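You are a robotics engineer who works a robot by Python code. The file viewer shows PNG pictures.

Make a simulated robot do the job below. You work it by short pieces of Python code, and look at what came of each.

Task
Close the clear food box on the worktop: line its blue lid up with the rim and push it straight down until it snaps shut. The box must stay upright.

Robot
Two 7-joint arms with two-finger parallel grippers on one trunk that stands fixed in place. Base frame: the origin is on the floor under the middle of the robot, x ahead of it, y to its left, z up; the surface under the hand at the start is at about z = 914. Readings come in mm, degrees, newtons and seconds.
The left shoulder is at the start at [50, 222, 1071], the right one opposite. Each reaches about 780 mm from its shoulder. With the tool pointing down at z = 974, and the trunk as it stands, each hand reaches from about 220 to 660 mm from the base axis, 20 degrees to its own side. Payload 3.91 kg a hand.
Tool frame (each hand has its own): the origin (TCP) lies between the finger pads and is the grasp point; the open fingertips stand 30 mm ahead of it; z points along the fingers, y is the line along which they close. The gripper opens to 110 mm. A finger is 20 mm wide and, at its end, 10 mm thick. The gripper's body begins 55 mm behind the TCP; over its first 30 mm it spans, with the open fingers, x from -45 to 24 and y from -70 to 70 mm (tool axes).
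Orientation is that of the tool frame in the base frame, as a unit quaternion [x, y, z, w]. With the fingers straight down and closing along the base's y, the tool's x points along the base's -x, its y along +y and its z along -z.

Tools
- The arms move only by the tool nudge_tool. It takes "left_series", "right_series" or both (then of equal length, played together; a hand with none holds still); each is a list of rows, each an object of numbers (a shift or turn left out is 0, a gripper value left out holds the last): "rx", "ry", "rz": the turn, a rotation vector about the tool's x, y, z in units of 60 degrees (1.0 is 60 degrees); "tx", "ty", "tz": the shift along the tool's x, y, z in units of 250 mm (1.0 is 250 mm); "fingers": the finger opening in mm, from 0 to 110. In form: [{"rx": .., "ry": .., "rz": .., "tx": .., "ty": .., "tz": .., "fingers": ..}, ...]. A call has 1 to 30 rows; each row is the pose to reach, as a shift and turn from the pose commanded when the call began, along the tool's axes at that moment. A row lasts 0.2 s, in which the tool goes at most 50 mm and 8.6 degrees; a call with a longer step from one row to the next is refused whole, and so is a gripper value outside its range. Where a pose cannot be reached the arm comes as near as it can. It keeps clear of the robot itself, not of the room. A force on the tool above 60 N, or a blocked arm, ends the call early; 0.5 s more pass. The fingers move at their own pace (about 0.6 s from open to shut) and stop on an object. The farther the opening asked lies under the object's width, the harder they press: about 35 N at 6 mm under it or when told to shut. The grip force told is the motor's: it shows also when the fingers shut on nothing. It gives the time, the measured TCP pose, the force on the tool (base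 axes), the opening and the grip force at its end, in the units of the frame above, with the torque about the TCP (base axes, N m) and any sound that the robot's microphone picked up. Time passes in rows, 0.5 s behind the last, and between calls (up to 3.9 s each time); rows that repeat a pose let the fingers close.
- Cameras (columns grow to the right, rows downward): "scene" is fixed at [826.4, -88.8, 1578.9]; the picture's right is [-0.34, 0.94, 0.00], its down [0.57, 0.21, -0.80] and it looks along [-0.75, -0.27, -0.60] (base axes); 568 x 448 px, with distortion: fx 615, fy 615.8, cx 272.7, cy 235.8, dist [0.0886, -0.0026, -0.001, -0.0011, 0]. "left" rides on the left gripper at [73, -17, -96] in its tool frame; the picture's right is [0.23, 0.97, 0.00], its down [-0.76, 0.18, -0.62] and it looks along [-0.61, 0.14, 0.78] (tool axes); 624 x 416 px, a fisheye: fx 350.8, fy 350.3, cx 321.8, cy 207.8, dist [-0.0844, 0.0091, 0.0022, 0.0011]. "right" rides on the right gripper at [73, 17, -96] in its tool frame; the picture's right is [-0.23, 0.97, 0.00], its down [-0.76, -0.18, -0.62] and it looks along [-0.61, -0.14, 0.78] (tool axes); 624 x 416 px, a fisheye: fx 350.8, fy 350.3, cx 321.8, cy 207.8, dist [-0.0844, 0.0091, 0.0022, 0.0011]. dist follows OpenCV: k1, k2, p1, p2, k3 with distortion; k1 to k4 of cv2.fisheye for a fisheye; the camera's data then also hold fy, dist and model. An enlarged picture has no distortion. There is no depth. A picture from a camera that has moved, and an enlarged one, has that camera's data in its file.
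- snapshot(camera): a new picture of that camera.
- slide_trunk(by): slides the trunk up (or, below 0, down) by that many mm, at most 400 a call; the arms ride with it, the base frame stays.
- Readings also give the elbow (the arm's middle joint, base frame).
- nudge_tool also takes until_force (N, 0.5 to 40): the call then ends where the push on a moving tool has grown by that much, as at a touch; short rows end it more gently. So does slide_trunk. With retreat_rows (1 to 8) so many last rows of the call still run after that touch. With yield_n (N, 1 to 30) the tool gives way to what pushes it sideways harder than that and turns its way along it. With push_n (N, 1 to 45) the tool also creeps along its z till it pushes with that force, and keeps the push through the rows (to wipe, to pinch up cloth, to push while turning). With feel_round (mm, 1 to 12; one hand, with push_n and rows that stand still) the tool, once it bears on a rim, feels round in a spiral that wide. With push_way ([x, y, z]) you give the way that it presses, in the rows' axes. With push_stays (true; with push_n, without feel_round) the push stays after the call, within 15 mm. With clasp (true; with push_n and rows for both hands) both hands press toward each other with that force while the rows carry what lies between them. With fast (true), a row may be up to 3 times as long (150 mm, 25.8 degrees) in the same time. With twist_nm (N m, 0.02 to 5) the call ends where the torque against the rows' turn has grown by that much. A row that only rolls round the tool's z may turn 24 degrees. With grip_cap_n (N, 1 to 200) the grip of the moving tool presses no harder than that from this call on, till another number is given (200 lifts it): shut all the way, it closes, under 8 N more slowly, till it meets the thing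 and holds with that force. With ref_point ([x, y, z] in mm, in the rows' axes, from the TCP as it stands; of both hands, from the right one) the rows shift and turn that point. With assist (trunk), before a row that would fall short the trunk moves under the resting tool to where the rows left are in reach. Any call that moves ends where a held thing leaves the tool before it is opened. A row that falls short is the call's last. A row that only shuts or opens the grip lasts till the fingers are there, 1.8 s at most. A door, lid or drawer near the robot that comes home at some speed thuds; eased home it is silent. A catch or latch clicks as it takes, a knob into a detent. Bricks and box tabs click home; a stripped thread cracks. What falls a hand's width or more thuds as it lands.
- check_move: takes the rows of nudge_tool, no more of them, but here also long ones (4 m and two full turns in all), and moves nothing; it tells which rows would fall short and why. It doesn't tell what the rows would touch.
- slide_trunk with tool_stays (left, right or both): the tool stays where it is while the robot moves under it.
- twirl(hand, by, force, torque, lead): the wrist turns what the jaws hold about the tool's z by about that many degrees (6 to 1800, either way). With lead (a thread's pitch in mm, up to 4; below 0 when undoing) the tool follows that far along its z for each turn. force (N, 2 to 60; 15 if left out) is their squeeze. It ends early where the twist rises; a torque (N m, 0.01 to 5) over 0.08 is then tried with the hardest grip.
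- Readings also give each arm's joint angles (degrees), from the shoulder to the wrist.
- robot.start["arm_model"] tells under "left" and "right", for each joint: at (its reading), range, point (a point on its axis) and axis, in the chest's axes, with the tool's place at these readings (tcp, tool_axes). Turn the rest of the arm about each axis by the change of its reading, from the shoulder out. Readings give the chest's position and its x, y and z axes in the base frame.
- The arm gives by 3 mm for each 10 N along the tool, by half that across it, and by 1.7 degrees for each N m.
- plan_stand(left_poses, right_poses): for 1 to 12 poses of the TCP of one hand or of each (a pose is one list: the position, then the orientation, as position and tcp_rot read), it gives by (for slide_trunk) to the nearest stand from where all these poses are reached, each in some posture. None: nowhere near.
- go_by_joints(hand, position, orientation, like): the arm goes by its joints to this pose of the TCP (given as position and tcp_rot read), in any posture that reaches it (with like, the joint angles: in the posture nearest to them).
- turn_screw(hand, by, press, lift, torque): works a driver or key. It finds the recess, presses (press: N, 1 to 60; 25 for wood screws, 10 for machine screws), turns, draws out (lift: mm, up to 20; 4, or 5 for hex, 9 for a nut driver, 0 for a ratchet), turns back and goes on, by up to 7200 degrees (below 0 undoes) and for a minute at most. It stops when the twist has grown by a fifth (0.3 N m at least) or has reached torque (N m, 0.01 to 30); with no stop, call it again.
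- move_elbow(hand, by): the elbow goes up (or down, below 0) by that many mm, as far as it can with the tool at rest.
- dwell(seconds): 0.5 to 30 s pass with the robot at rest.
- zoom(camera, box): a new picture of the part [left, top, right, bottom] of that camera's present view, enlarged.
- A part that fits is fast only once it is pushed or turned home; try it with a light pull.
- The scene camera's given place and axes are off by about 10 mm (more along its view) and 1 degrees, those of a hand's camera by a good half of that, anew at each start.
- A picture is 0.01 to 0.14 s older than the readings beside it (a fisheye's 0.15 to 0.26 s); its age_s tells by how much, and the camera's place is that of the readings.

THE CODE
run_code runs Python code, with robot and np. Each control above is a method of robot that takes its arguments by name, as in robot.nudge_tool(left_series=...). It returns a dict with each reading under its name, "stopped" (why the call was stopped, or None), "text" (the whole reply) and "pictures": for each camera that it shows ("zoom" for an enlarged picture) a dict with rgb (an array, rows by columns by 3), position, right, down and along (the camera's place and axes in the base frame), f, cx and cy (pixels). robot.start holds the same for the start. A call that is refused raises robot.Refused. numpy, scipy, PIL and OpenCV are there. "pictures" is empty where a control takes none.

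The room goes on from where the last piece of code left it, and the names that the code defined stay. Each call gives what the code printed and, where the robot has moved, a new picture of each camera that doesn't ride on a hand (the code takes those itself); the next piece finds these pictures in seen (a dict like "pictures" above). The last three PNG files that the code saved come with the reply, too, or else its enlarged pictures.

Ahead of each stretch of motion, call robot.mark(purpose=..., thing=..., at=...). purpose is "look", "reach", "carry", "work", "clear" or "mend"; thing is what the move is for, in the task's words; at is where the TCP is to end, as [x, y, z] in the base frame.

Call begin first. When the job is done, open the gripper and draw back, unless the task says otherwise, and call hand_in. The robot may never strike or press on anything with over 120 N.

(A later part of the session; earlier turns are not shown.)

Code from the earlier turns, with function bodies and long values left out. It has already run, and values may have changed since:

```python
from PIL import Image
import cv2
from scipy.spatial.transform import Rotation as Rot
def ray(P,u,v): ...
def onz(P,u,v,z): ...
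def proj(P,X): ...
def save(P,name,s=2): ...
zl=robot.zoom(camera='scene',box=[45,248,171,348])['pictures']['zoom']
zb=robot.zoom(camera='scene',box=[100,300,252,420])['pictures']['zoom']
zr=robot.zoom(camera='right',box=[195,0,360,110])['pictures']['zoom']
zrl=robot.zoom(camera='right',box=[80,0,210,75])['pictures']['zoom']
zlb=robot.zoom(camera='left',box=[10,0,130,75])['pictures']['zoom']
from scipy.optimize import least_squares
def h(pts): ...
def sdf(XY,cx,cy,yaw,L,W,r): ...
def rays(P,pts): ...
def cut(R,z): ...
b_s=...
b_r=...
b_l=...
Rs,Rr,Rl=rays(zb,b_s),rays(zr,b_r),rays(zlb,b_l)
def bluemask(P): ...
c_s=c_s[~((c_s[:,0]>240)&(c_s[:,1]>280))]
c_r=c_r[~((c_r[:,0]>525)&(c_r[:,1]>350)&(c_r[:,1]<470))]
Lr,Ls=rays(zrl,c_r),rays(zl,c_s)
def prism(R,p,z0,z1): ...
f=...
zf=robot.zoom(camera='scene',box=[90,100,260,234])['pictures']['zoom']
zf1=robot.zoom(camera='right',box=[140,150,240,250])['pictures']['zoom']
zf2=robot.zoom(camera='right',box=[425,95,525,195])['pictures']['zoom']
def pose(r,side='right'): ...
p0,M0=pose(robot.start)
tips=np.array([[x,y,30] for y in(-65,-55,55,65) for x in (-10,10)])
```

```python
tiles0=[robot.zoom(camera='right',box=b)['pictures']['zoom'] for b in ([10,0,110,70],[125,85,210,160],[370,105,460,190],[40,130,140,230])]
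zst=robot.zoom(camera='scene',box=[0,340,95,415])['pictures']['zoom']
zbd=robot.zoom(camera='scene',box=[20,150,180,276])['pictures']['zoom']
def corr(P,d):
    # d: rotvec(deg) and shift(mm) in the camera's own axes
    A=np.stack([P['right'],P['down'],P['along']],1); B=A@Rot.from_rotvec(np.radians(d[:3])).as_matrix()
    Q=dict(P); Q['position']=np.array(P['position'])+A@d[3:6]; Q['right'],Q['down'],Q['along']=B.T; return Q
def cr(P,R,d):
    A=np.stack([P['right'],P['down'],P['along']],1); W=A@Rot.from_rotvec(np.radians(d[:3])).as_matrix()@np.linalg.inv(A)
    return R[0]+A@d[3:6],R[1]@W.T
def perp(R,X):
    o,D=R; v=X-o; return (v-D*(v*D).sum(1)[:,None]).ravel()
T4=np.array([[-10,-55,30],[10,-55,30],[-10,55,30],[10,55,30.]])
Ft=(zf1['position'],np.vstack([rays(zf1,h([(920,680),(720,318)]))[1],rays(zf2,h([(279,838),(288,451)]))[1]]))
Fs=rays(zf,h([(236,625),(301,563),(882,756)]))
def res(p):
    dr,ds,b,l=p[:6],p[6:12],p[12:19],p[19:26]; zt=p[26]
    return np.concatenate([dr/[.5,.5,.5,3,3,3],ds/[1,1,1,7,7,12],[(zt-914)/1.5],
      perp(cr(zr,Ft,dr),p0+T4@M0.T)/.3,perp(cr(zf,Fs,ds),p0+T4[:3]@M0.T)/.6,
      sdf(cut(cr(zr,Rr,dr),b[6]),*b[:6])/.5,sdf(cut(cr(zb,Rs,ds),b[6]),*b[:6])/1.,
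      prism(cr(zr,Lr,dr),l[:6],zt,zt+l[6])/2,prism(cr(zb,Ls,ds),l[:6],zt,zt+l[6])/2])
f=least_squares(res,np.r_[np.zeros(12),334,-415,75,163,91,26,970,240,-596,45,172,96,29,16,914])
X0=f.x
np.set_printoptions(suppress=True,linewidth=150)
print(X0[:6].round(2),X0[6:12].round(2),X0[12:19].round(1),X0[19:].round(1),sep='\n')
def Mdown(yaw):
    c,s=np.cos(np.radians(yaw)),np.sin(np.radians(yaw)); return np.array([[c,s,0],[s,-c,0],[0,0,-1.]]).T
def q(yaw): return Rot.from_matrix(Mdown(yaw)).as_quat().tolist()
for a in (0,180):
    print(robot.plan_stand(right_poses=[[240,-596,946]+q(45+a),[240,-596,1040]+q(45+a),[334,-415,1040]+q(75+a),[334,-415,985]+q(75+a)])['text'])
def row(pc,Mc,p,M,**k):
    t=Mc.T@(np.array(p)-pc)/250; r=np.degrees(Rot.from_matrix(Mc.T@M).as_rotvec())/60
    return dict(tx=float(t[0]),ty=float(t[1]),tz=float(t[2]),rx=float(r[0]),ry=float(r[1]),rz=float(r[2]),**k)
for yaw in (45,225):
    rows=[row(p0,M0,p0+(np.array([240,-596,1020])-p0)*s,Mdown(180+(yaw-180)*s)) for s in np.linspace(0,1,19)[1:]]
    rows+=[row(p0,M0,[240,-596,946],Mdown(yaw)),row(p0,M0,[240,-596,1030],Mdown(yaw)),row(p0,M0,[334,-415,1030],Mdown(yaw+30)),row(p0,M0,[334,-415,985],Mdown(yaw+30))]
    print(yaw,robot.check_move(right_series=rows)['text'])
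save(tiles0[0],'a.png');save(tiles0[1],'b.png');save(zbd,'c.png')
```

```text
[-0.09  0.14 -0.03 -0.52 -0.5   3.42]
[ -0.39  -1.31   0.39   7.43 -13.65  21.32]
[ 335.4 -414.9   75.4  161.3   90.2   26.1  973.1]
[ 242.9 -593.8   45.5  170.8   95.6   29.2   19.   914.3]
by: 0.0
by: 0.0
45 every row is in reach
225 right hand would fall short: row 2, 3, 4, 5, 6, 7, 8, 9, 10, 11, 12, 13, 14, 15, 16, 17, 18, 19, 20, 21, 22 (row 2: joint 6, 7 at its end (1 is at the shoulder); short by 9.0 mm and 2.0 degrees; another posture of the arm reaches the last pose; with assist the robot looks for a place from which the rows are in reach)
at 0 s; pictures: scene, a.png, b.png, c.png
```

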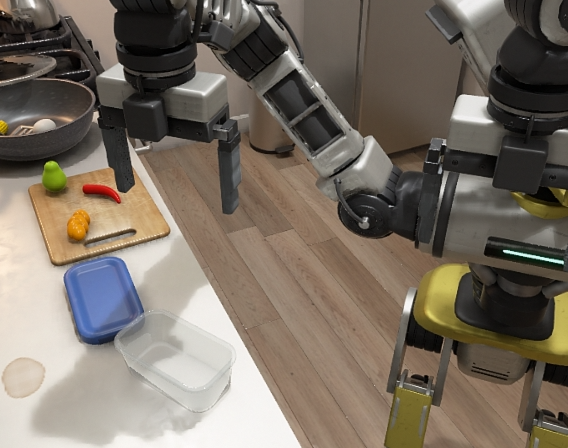

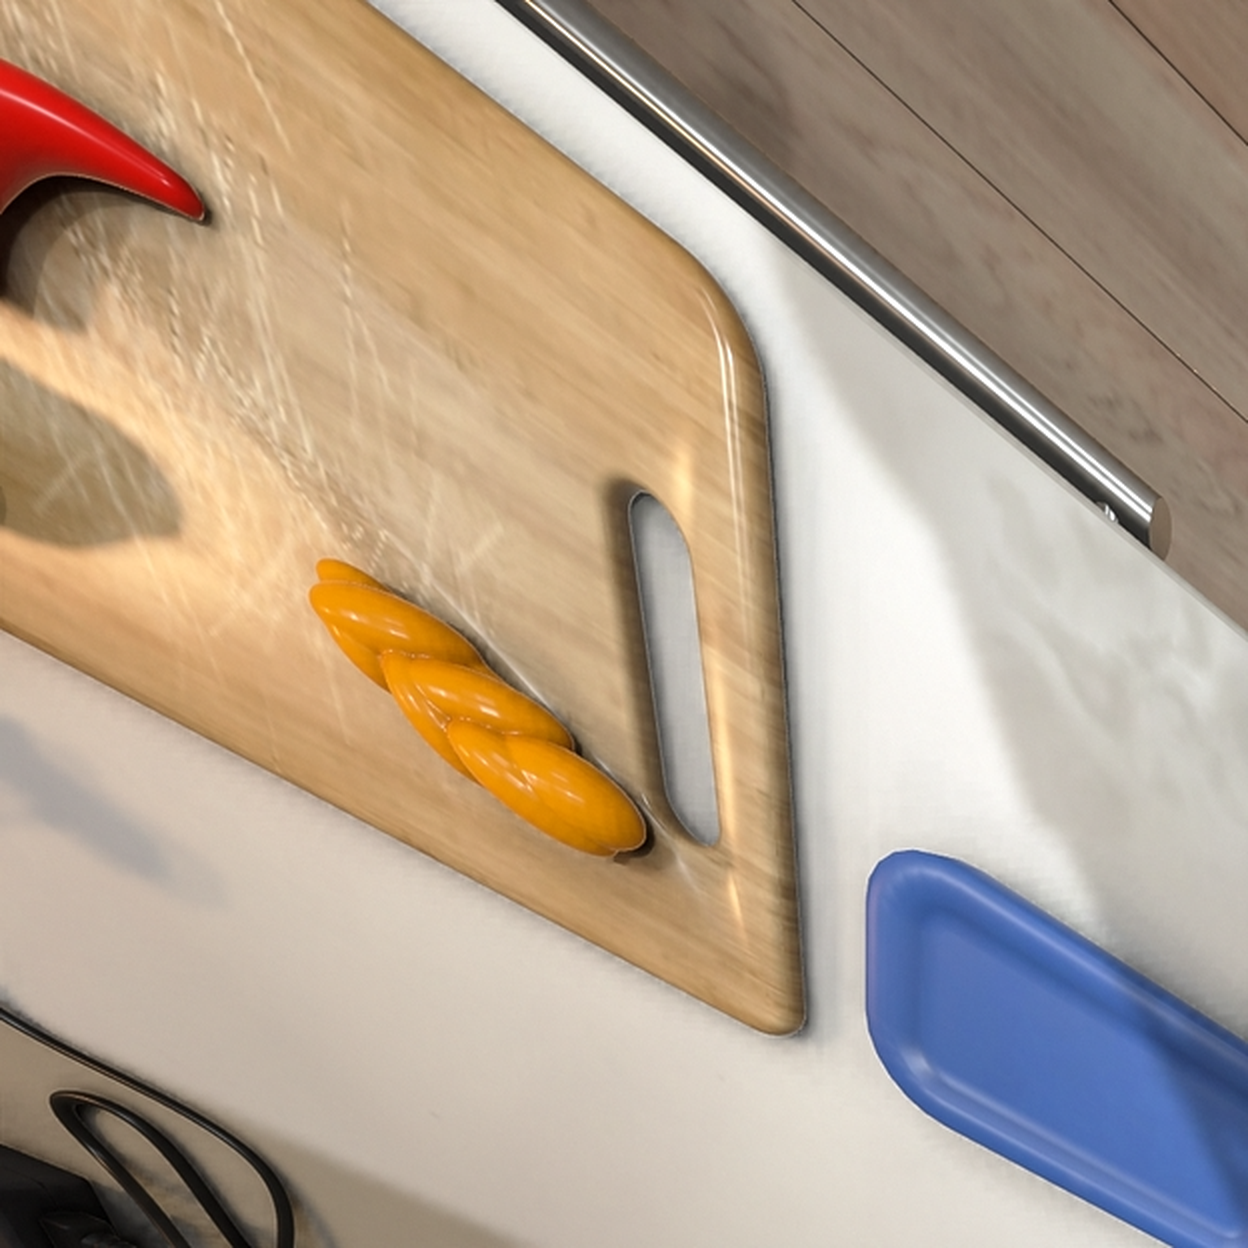

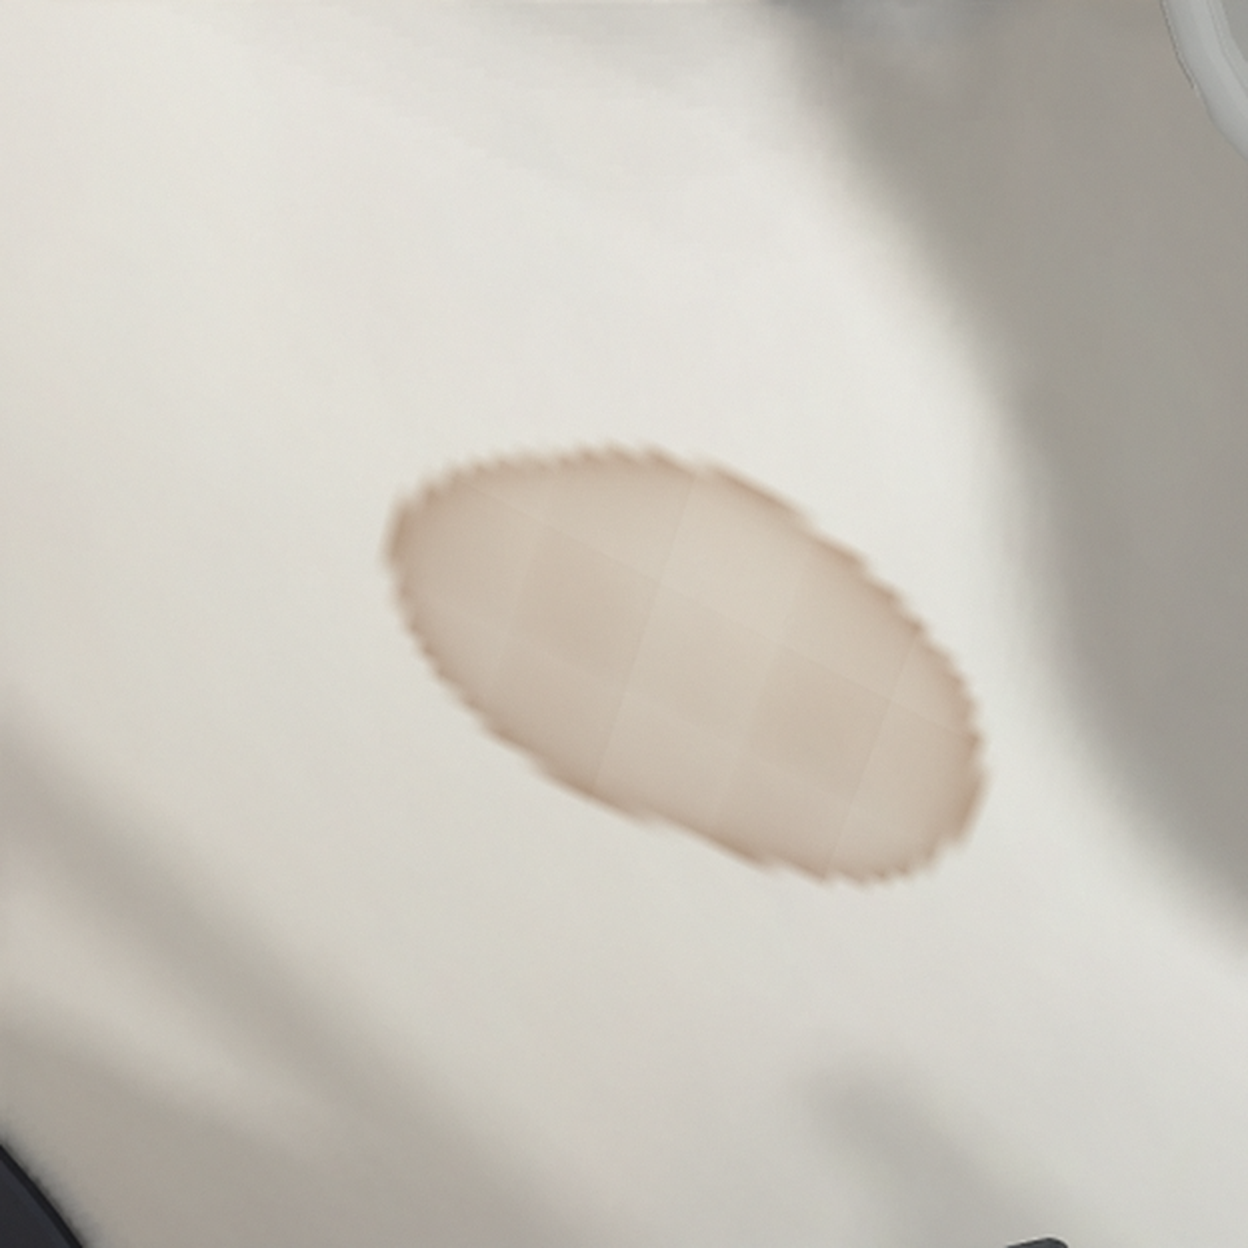

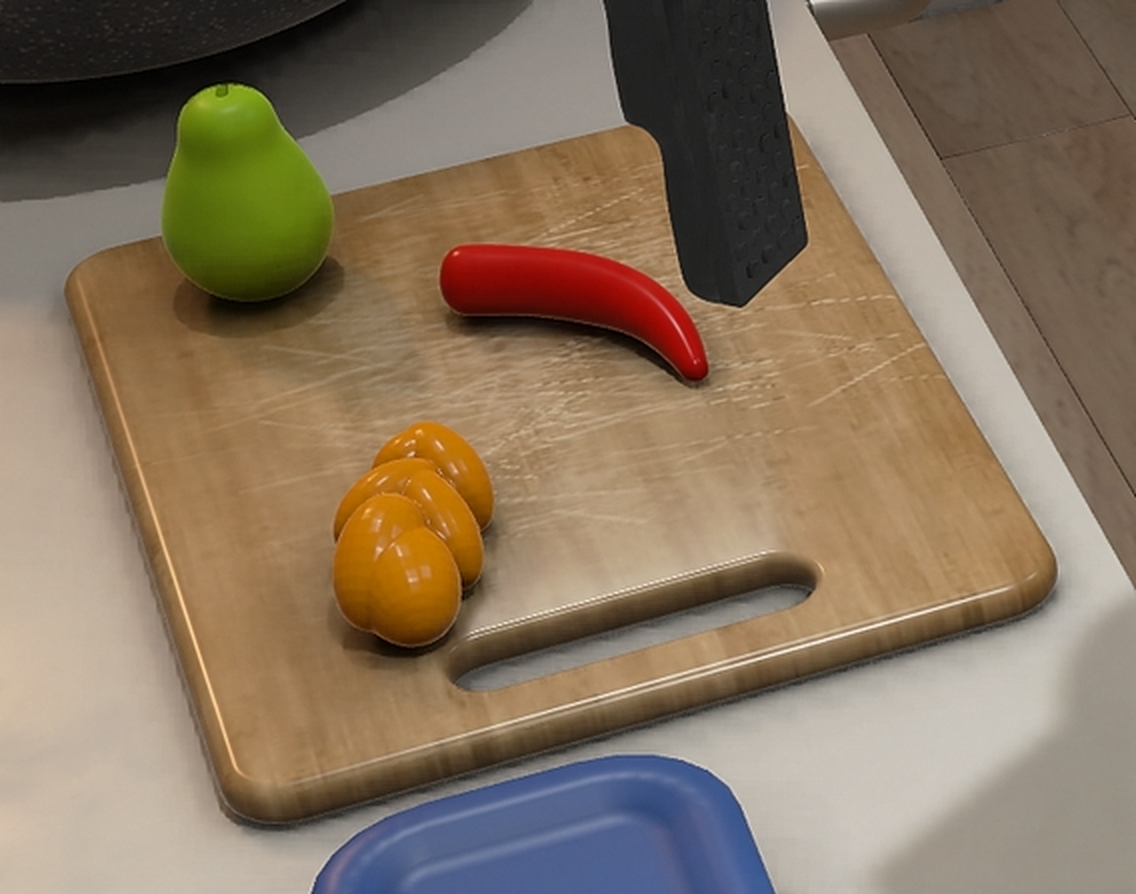

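```python
def ease(n,k=3):
    v=np.minimum(np.minimum(np.arange(1,n+1),np.arange(n,0,-1)),k).astype(float); return np.cumsum(v)/v.sum()
goal=np.array([243,-594,1010.])
rows=[row(p0,M0,p0+(goal-p0)*np.array([1-(1-s)**1.4,1-(1-s)**1.4,s]),Mdown(180+(45.5-180)*s),fingers=110) for s in ease(19)]
print(robot.check_move(right_series=rows)['text'])
robot.mark(purpose='reach',thing='blue lid',at=goal.tolist())
r1=robot.nudge_tool(right_series=rows); print(r1['text'])
R1=robot.snapshot(camera='right')['pictures']['right']; save(R1,'R1.png')
```

```text
every row is in reach
t: 4.2
left_position: [336.2, -58.8, 1259.5]
left_tcp_rot: [0.0, 1.0, -0.001, 0.0]
left_wrist_force: [-0.5, 1.0, 0.2]
left_torque: [0.0, 0.0, 0.03]
left_width: 110.0
left_grip_force: 0.1
left_joint angles: [146.1, -7.4, -96.8, 47.6, -36.8, 115.2, -115.7]
left_elbow: [213.7, 166.0, 1308.6]
right_position: [241.9, -595.8, 1008.9]
right_tcp_rot: [0.922, 0.388, 0.0, -0.002]
right_wrist_force: [-0.5, -0.1, -0.7]
right_torque: [-0.03, -0.01, -0.02]
right_width: 110.0
right_grip_force: 0.0
right_joint angles: [27.3, 127.3, -41.9, 91.0, -57.0, 82.1, -68.9]
right_elbow: [-13.0, -466.3, 1229.1]
right joints allow a turn about the tool's z of: [260.0, -110.0]
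trunk travel left (down, up): [-313.0, 169.0]
chest position: [-0.4, 0.5, 1071.6]
chest axes: [[1.0, 0.0, 0.0], [0.0, 1.0, 0.0], [0.0, 0.0, 1.0]]
at 4 s; pictures: scene, R1.png
```

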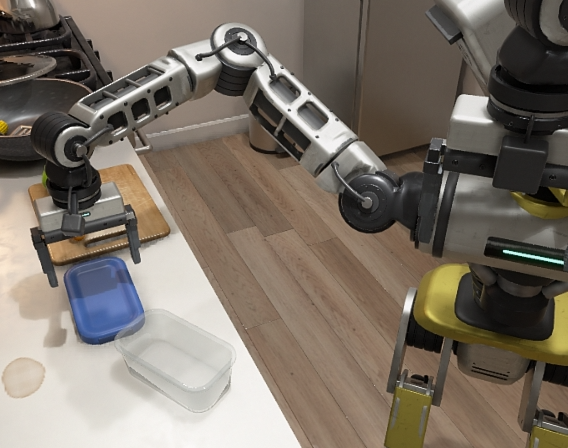

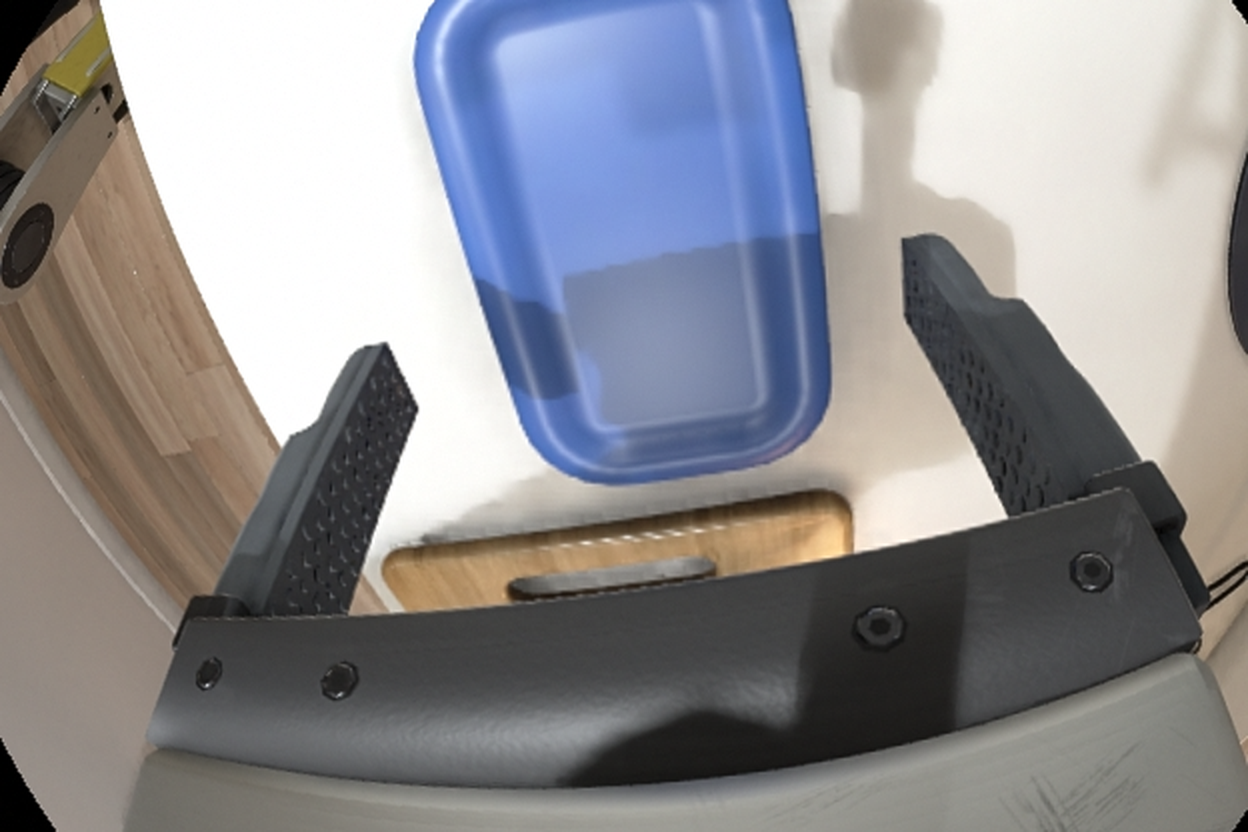

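```python
a=robot.zoom(camera='right',box=[165,0,455,130]); z2a=a['pictures']['zoom']; print(a['text'])
z2b=robot.zoom(camera='right',box=[200,30,430,260])['pictures']['zoom']
z2s=robot.zoom(camera='scene',box=[20,195,152,299])['pictures']['zoom']
save(z2a,'a.png');save(z2b,'b.png');save(z2s,'c.png')
for P in (R1,z2a,z2b): print({k:v for k,v in P.items() if k!='rgb'})
```

```text
1.64 times; it has an f, cx and cy of its own
{'position': array([ 305.1, -554.6, 1105.9]), 'right': array([ 0.5382, -0.8428, -0.0047]), 'down': array([-0.6587, -0.4241,  0.6216]), 'along': array([-0.5259, -0.3313, -0.7834]), 'f': 350.8, 'cx': 321.8, 'cy': 207.8, 'fy': 350.3, 'dist': array([-0.0844,  0.0091,  0.0022,  0.0011]), 'model': 'fisheye', 'age_s': 0.246}
{'position': array([ 305.1, -554.6, 1105.9]), 'right': array([ 0.5382, -0.8428, -0.0047]), 'down': array([-0.6587, -0.4241,  0.6216]), 'along': array([-0.5259, -0.3313, -0.7834]), 'f': 576.4, 'cx': 342.6, 'cy': 604.8, 'age_s': 0.246}
{'position': array([ 305.1, -554.6, 1105.9]), 'right': array([ 0.5382, -0.8428, -0.0047]), 'down': array([-0.6587, -0.4241,  0.6216]), 'along': array([-0.5259, -0.3313, -0.7834]), 'f': 798.6, 'cx': 332.4, 'cy': 491.6, 'age_s': 0.246}
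at 4 s; pictures: a.png, b.png, c.png
```

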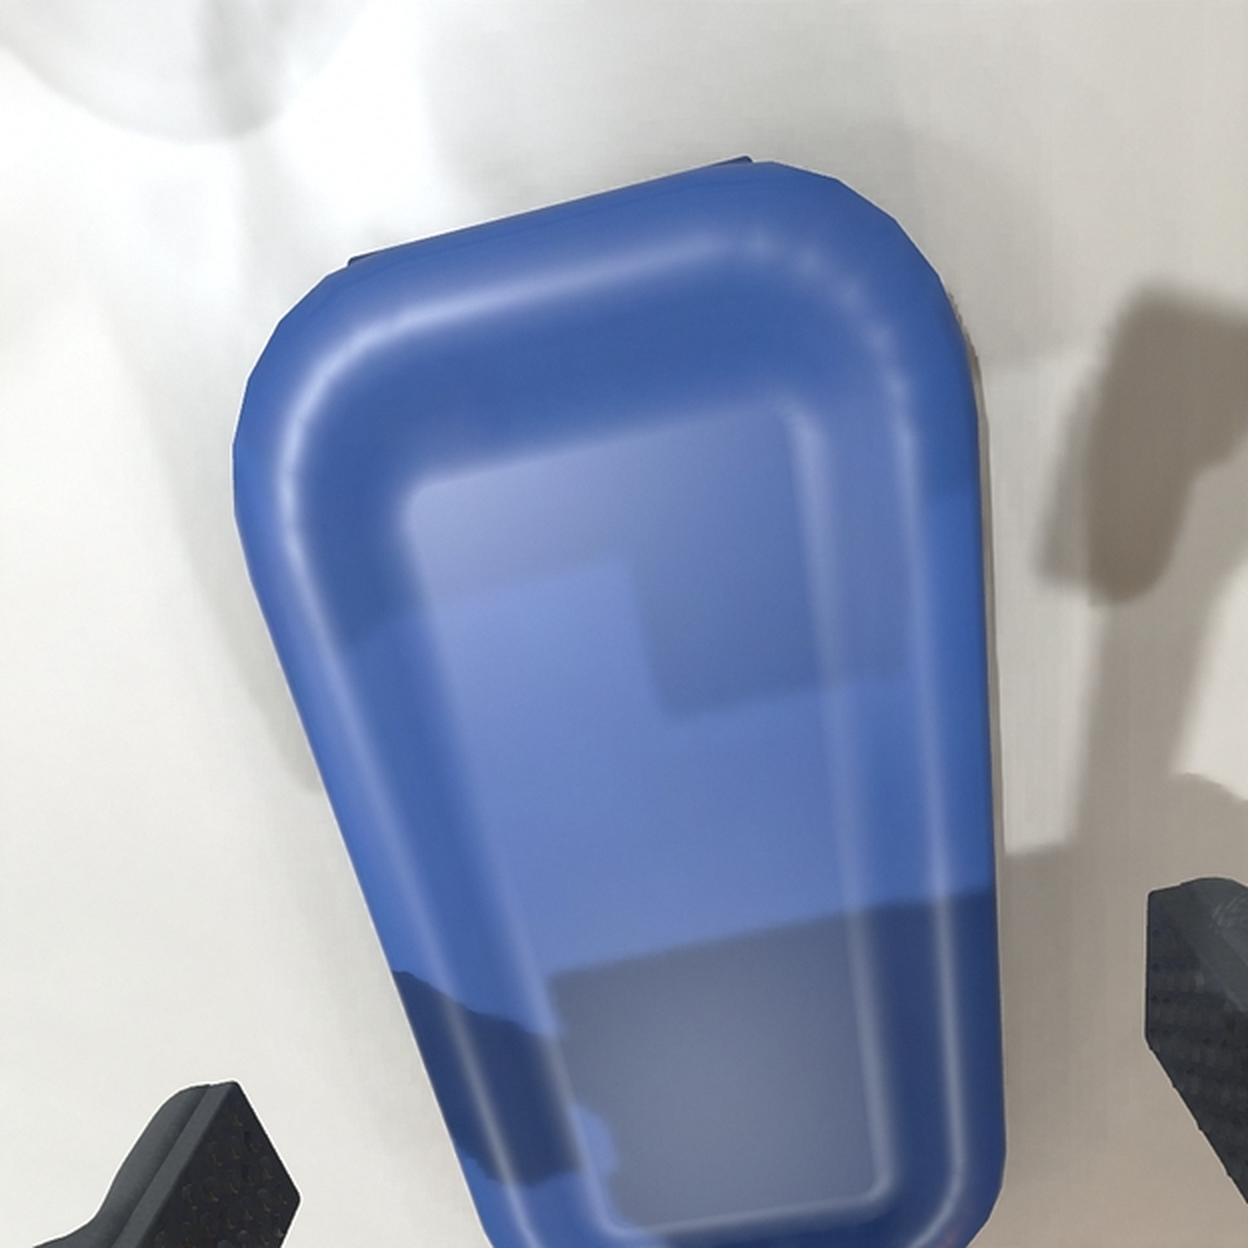

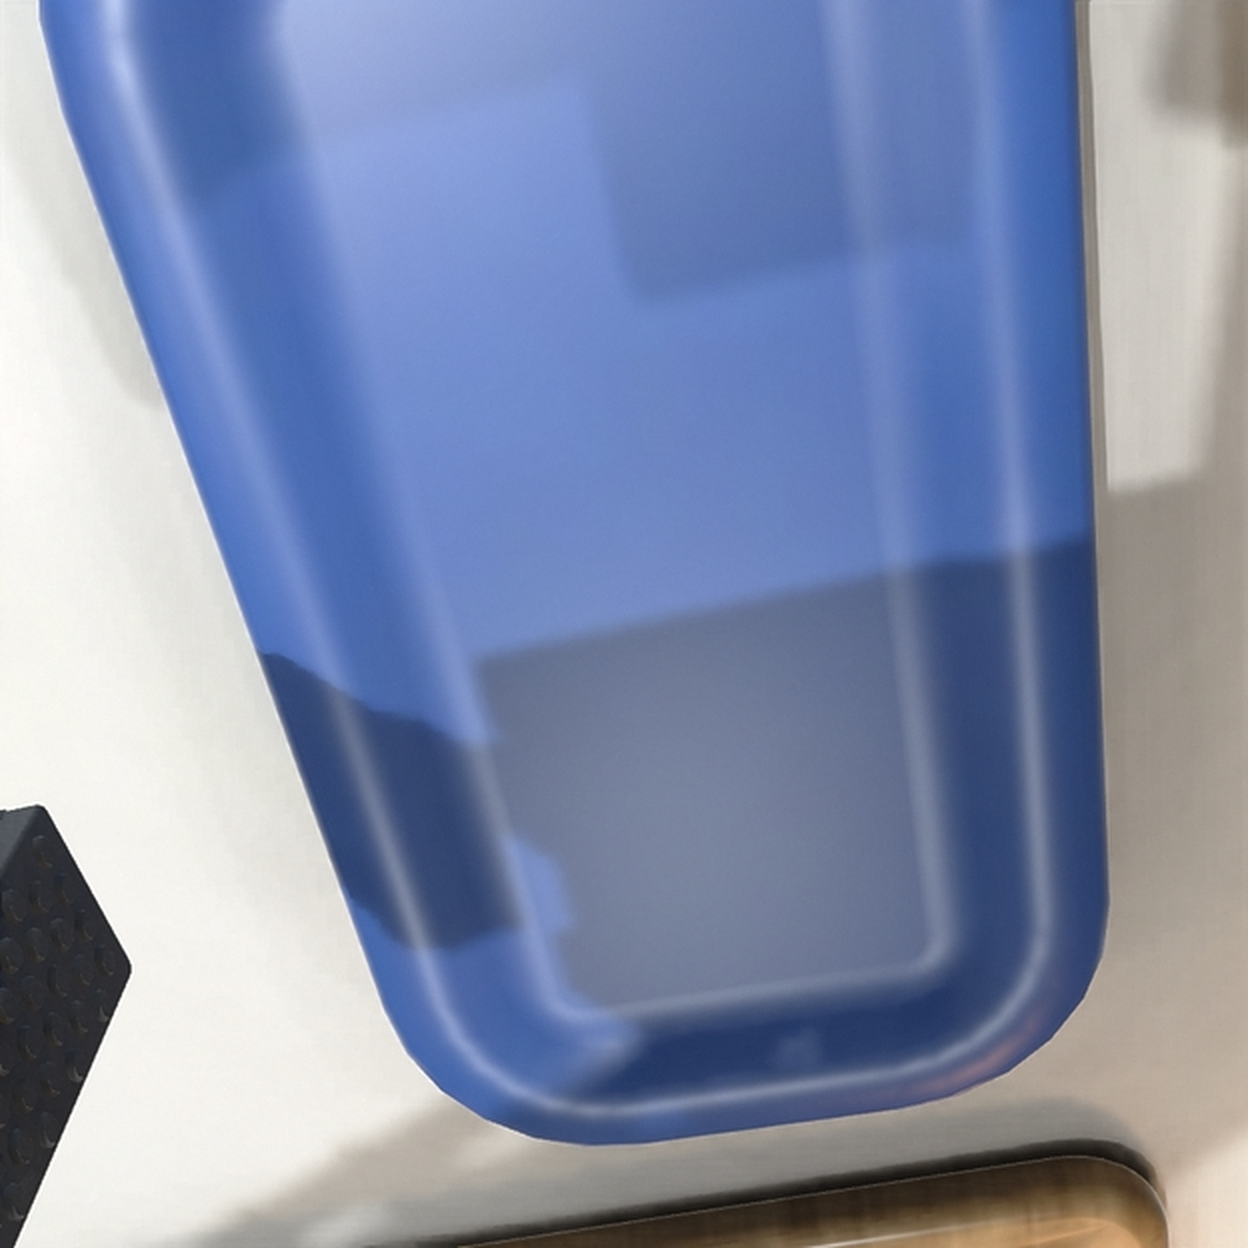

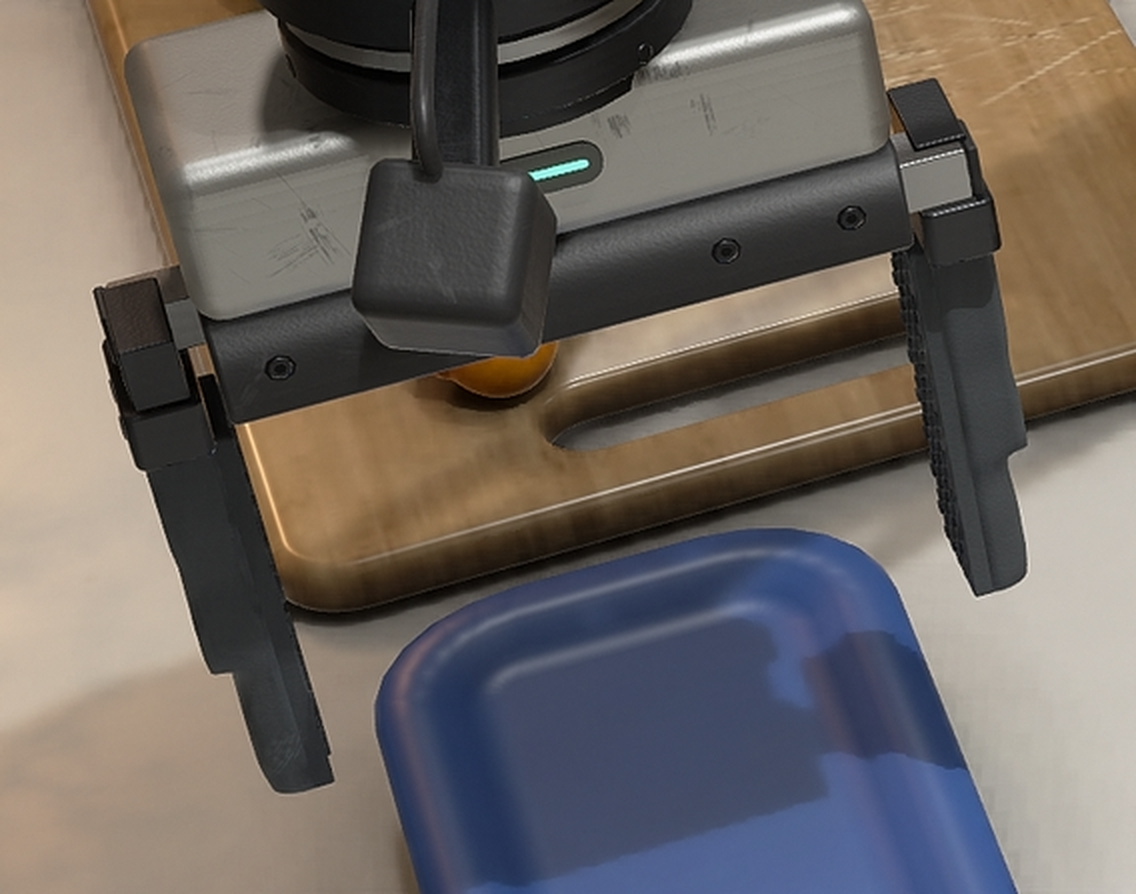

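```python
from scipy.ndimage import map_coordinates,gaussian_filter,gaussian_filter1d
def blue_edge(P,step=8,thr=0.05):
    a=P['rgb'].astype(float); m=((a[...,2]-a[...,0])/(a.sum(2)+20)>thr).astype(np.uint8)
    m=cv2.morphologyEx(m,cv2.MORPH_CLOSE,np.ones((5,5),np.uint8))
    cs,_=cv2.findContours(m,cv2.RETR_EXTERNAL,cv2.CHAIN_APPROX_NONE); c=max(cs,key=cv2.contourArea)[:,0].astype(float)
    c=gaussian_filter1d(c,3,axis=0,mode='wrap'); t=np.roll(c,-3,0)-np.roll(c,3,0); t/=np.linalg.norm(t,axis=1)[:,None]+1e-9; n=np.stack([t[:,1],-t[:,0]],1)
    out=[]; s=np.arange(-3.5,3.51,.25); Hh,Ww=m.shape; g=gaussian_filter(a[...,0],.7)
    for ci,ni in zip(c[::step],n[::step]):
        if min(ci)<6 or ci[0]>Ww-7 or ci[1]>Hh-7: continue
        pts=ci+s[:,None]*ni; v=map_coordinates(g,pts.T[::-1],order=1); d=np.abs(np.gradient(v)); d=np.maximum(d-.5*d.max(),0)
        out.append(ci+ni*(d@s)/d.sum())
    return np.array(out)
p1,M1=pose(r1)
e=blue_edge(z2a,14); e=e[~((e[:,0]>165)&(e[:,0]<385)&(e[:,1]<140))]; e=e[e[:,1]<350]; E2a=e
e=blue_edge(z2b,20); E2b=e[e[:,1]>150]
L2=(z2a['position'],np.vstack([rays(z2a,E2a)[1],rays(z2b,E2b)[1]]))
e=blue_edge(zrl,12); Lr=rays(zrl,e[~((e[:,0]>525)&(e[:,1]>350)&(e[:,1]<470))])
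e=blue_edge(zl,12,.07); Ls=rays(zl,e[~((e[:,0]>240)&(e[:,1]>280))])
Fs2=rays(z2s,h([(977,597),(334,783)]))
def lidsd(R,l,z0):
    H,re=l[6],l[7]; v=[sdf(cut(R,z0+z),*l[:6]) for z in np.linspace(0,H-re,5)]
    v+=[sdf(cut(R,z0+H-re+re*np.sin(t)),*l[:6])+re*(1-np.cos(t)) for t in np.linspace(0.2,1.4,7)]
    return np.min(v,0)
def stain(P):
    a=gaussian_filter(P['rgb'].astype(float),(1.5,1.5,0)); k=(a[...,0]-a[...,1])/a.sum(2); 
    k8=np.clip(k*4000,0,255).astype(np.uint8); _,m=cv2.threshold(k8,0,1,cv2.THRESH_OTSU)
    cs,_=cv2.findContours(m,cv2.RETR_EXTERNAL,cv2.CHAIN_APPROX_NONE); c=max(cs,key=cv2.contourArea)[:,0].astype(float)
    XY=cut(rays(P,c[::2]),914).astype(np.float32); mm=cv2.moments(XY); C=np.array([mm['m10']/mm['m00'],mm['m01']/mm['m00'],914]); print('stain',C.round(1),mm['m00'])
    return rays(P,proj(P,C))
St_r,St_s=stain(tiles0[1]),stain(zst)
Tb2=rays(z2a,h([(749,155)])); Tbs=rays(zl,h([(494,861)]))
def parts(p):
    dr,ds,b,l=p[:6],p[6:12],p[12:19],p[19:27]; zt=p[27]
    return dict(pr=np.r_[dr/[.5,.5,.5,3,3,3],ds/[1,1,1,7,7,14],(zt-914)/1.5],
      ft=perp(cr(zr,Ft,dr),p0+T4@M0.T)/.3,fs=perp(cr(zf,Fs,ds),p0+T4[:3]@M0.T)/.6,fs2=perp(cr(zf,Fs2,ds),p1+T4[[1,3]]@M1.T)/.5,
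      br=sdf(cut(cr(zr,Rr,dr),b[6]),*b[:6])/.5,bs=prism(cr(zb,Rs,ds),b[:6],b[6]-2,b[6]+.5)/1.,
      lr=lidsd(cr(zr,Lr,dr),l,zt)/1.5,ls=lidsd(cr(zb,Ls,ds),l,zt)/1.5,l2=lidsd(cr(z2a,L2,dr),l,zt)/1.5,
      st=(cut(cr(zr,St_r,dr),zt)-cut(cr(zb,St_s,ds),zt)).ravel()/.7,tb=(cut(cr(z2a,Tb2,dr),zt)-cut(cr(zb,Tbs,ds),zt)).ravel()/1.5)
f=least_squares(lambda p:np.concatenate(list(parts(p).values())),np.r_[X0[:26],4,914],loss='soft_l1')
X1=f.x; sd=np.sqrt(np.diag(np.linalg.inv(f.jac.T@f.jac)))
for s in (slice(0,6),slice(6,12),slice(12,19),slice(19,28)): print(X1[s].round(2),sd[s].round(2))
print({k:round(float(np.sqrt(np.mean(v**2))),2) for k,v in parts(X1).items()})
```

```text
stain [ 403.4 -617.6  914. ] 3251.364819892682
stain [ 414.7 -597.3  914. ] 3103.5757384104654
[ 0.48 -0.01 -0.1  -0.15  0.91  3.28] [0.14 0.17 0.12 0.54 0.45 0.52]
[ 0.26 -1.29  0.23  7.97 -6.69 18.15] [0.12 0.14 0.2  1.58 1.44 2.72]
[ 332.66 -415.21   75.41  161.47   90.05   25.91  972.89] [0.43 0.4  0.27 0.65 0.42 0.8  0.98]
[ 239.13 -595.34   44.86  171.17   96.86   29.25   25.87    8.89  913.31] [0.49 0.45 0.27 1.21 0.55 0.96 2.49 3.95 0.87]
{'pr': 0.79, 'ft': 0.83, 'fs': 0.46, 'fs2': 1.24, 'br': 0.33, 'bs': 0.6, 'lr': 0.44, 'ls': 0.25, 'l2': 0.69, 'st': 0.41, 'tb': 0.85}
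at 4 s; pictures: none, as the robot has not moved
```

```python
pp=parts(X1)
print((pp['l2']*1.5).round(1)); print((pp['lr']*1.5).round(1)); print((pp['ls']*1.5).round(1)); print(pp['fs2']*.5,pp['ft']*.3)
def overlay(P,name,pts=None,curves=(),s=2):
    im=cv2.resize(P['rgb'],None,fx=s,fy=s,interpolation=cv2.INTER_CUBIC)
    if pts is not None:
        for u in pts: cv2.circle(im,tuple(np.round((u+.5)*s-.5).astype(int)),3,(255,0,0),-1)
    for c,col in curves: cv2.polylines(im,[np.round(((c+.5)*s-.5)*8).astype(np.int32)],True,col,1,cv2.LINE_AA,3)
    Image.fromarray(im).save(name)
def outline(cx,cy,yaw,L,W,r,z):
    P=[]
    for i,(sx,sy) in enumerate([(1,1),(-1,1),(-1,-1),(1,-1)]):
        for t in np.linspace(0,np.pi/2,10)+i*np.pi/2: P.append([sx*(L/2-r)+r*np.cos(t),sy*(W/2-r)+r*np.sin(t),0])
    return Rot.from_euler('z',yaw,degrees=True).apply(P)+[cx,cy,z]
l=X1[19:27]
for P,d,n,e in ((z2a,X1[:6],'a.png',E2a),(z2b,X1[:6],'b.png',E2b),(zl,X1[6:12],'c.png',None)):
    overlay(P,n,e,[(proj(corr(P,d),outline(*l[:6],X1[27]+z)),c) for z,c in ((0,(0,255,0)),(l[6]-l[7],(255,255,0)))])
```

```text
[ 0.1 -0.4 -0.5 -0.8 -0.9 -1.2 -1.2 -1.5 -1.6 -1.7 -1.9 -1.8 -1.7 -1.5 -1.4 -1.2  0.   0.1  0.2  0.3  0.3  0.3  0.4  0.4  0.5  0.5  0.3  0.2  0.8
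  0.4  0.2  0.1  0.  -0.1 -0.1 -0.2 -0.3 -1.  -0.8 -0.6 -0.4 -0.2  0.   0.2  0.4  0.6  0.8  1.1  1.3  1.6  1.8  2.1  2.4  2.7  3.   2.7  2.2  1.5
  0.9  0.3 -0.3 -0.7 -0.6 -0.5 -0.3 -0.2 -0.   0.1 -0.  -0.4 -0.7 -1.  -1.1 -1.2 -1.3 -1.  -1.  -0.9 -0.8 -0.7 -0.6 -0.6 -0.5 -0.4 -0.3 -0.3 -0.2
 -0.1 -0.1 -0. ]
[-0.1 -0.2 -0.   0.2  0.  -0.  -0.   0.2  0.1  0.2  0.2  0.2  0.2  0.2  0.2  0.2  0.2  0.   0.2  0.2  0.5  0.4  0.7  0.6  0.9  0.9  1.   1.3  1.3
  1.2  1.   0.9  0.8  0.6  0.5  0.4  0.3  0.1  0.  -0.1 -0.3 -0.4 -0.5 -0.6 -0.8 -0.9 -1.  -1.2 -1.4 -1.5 -1.6 -1.5 -0.9 -0.4  0.   0.5  0.3  1.
  1.2  0.8  0.9  1.3  1.3  0.6  0.5  0.6  0.6  0.5  0.4  0.4  0.3  0.2  0.1  0.1  0.  -0.1 -0.2 -0.1 -0.2 -0.2 -0.2 -0.3 -0.4 -0.1 -0.6 -0.5 -0.7
 -0.9 -0.9 -0.9 -0.8 -0.8 -0.4 -0.1 -0.2 -0.4 -0.3]
[-0.4 -0.4  0.2  0.2  0.2  0.1  0.1  0.1  0.2  0.1 -0.1 -0.3 -0.1 -0.1  0.2  0.6  0.9  0.9  0.6  0.5  0.5  0.5  0.5  0.3  0.3  0.1  0.2  0.2  0.1
  0.   0.1 -0.1  0.  -0.   0.  -0.1 -0.  -0.3 -0.1 -0.2 -1.9 -0.3  0.2  0.6 -0.   0.4  0.2 -0.  -0.1 -0.1 -0.  -0.  -0.   0.   0.   0.1  0.1  0.1
  0.1  0.2  0.2  0.2  0.3  0.3  0.2  0.2  0.  -0.  -0.5 -0.4 -0.5]
[ 0.86692934 -1.19815373  0.06009644 -0.01529562 -0.2391213   0.2326976 ] [ 0.49578566  0.31041937  0.14318999 -0.06677714  0.1859497  -0.14118656  0.2195324  -0.21794636  0.07612898 -0.33372383 -0.23883731 -0.2416198 ]
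at 4 s; pictures: a.png, b.png, c.png
```

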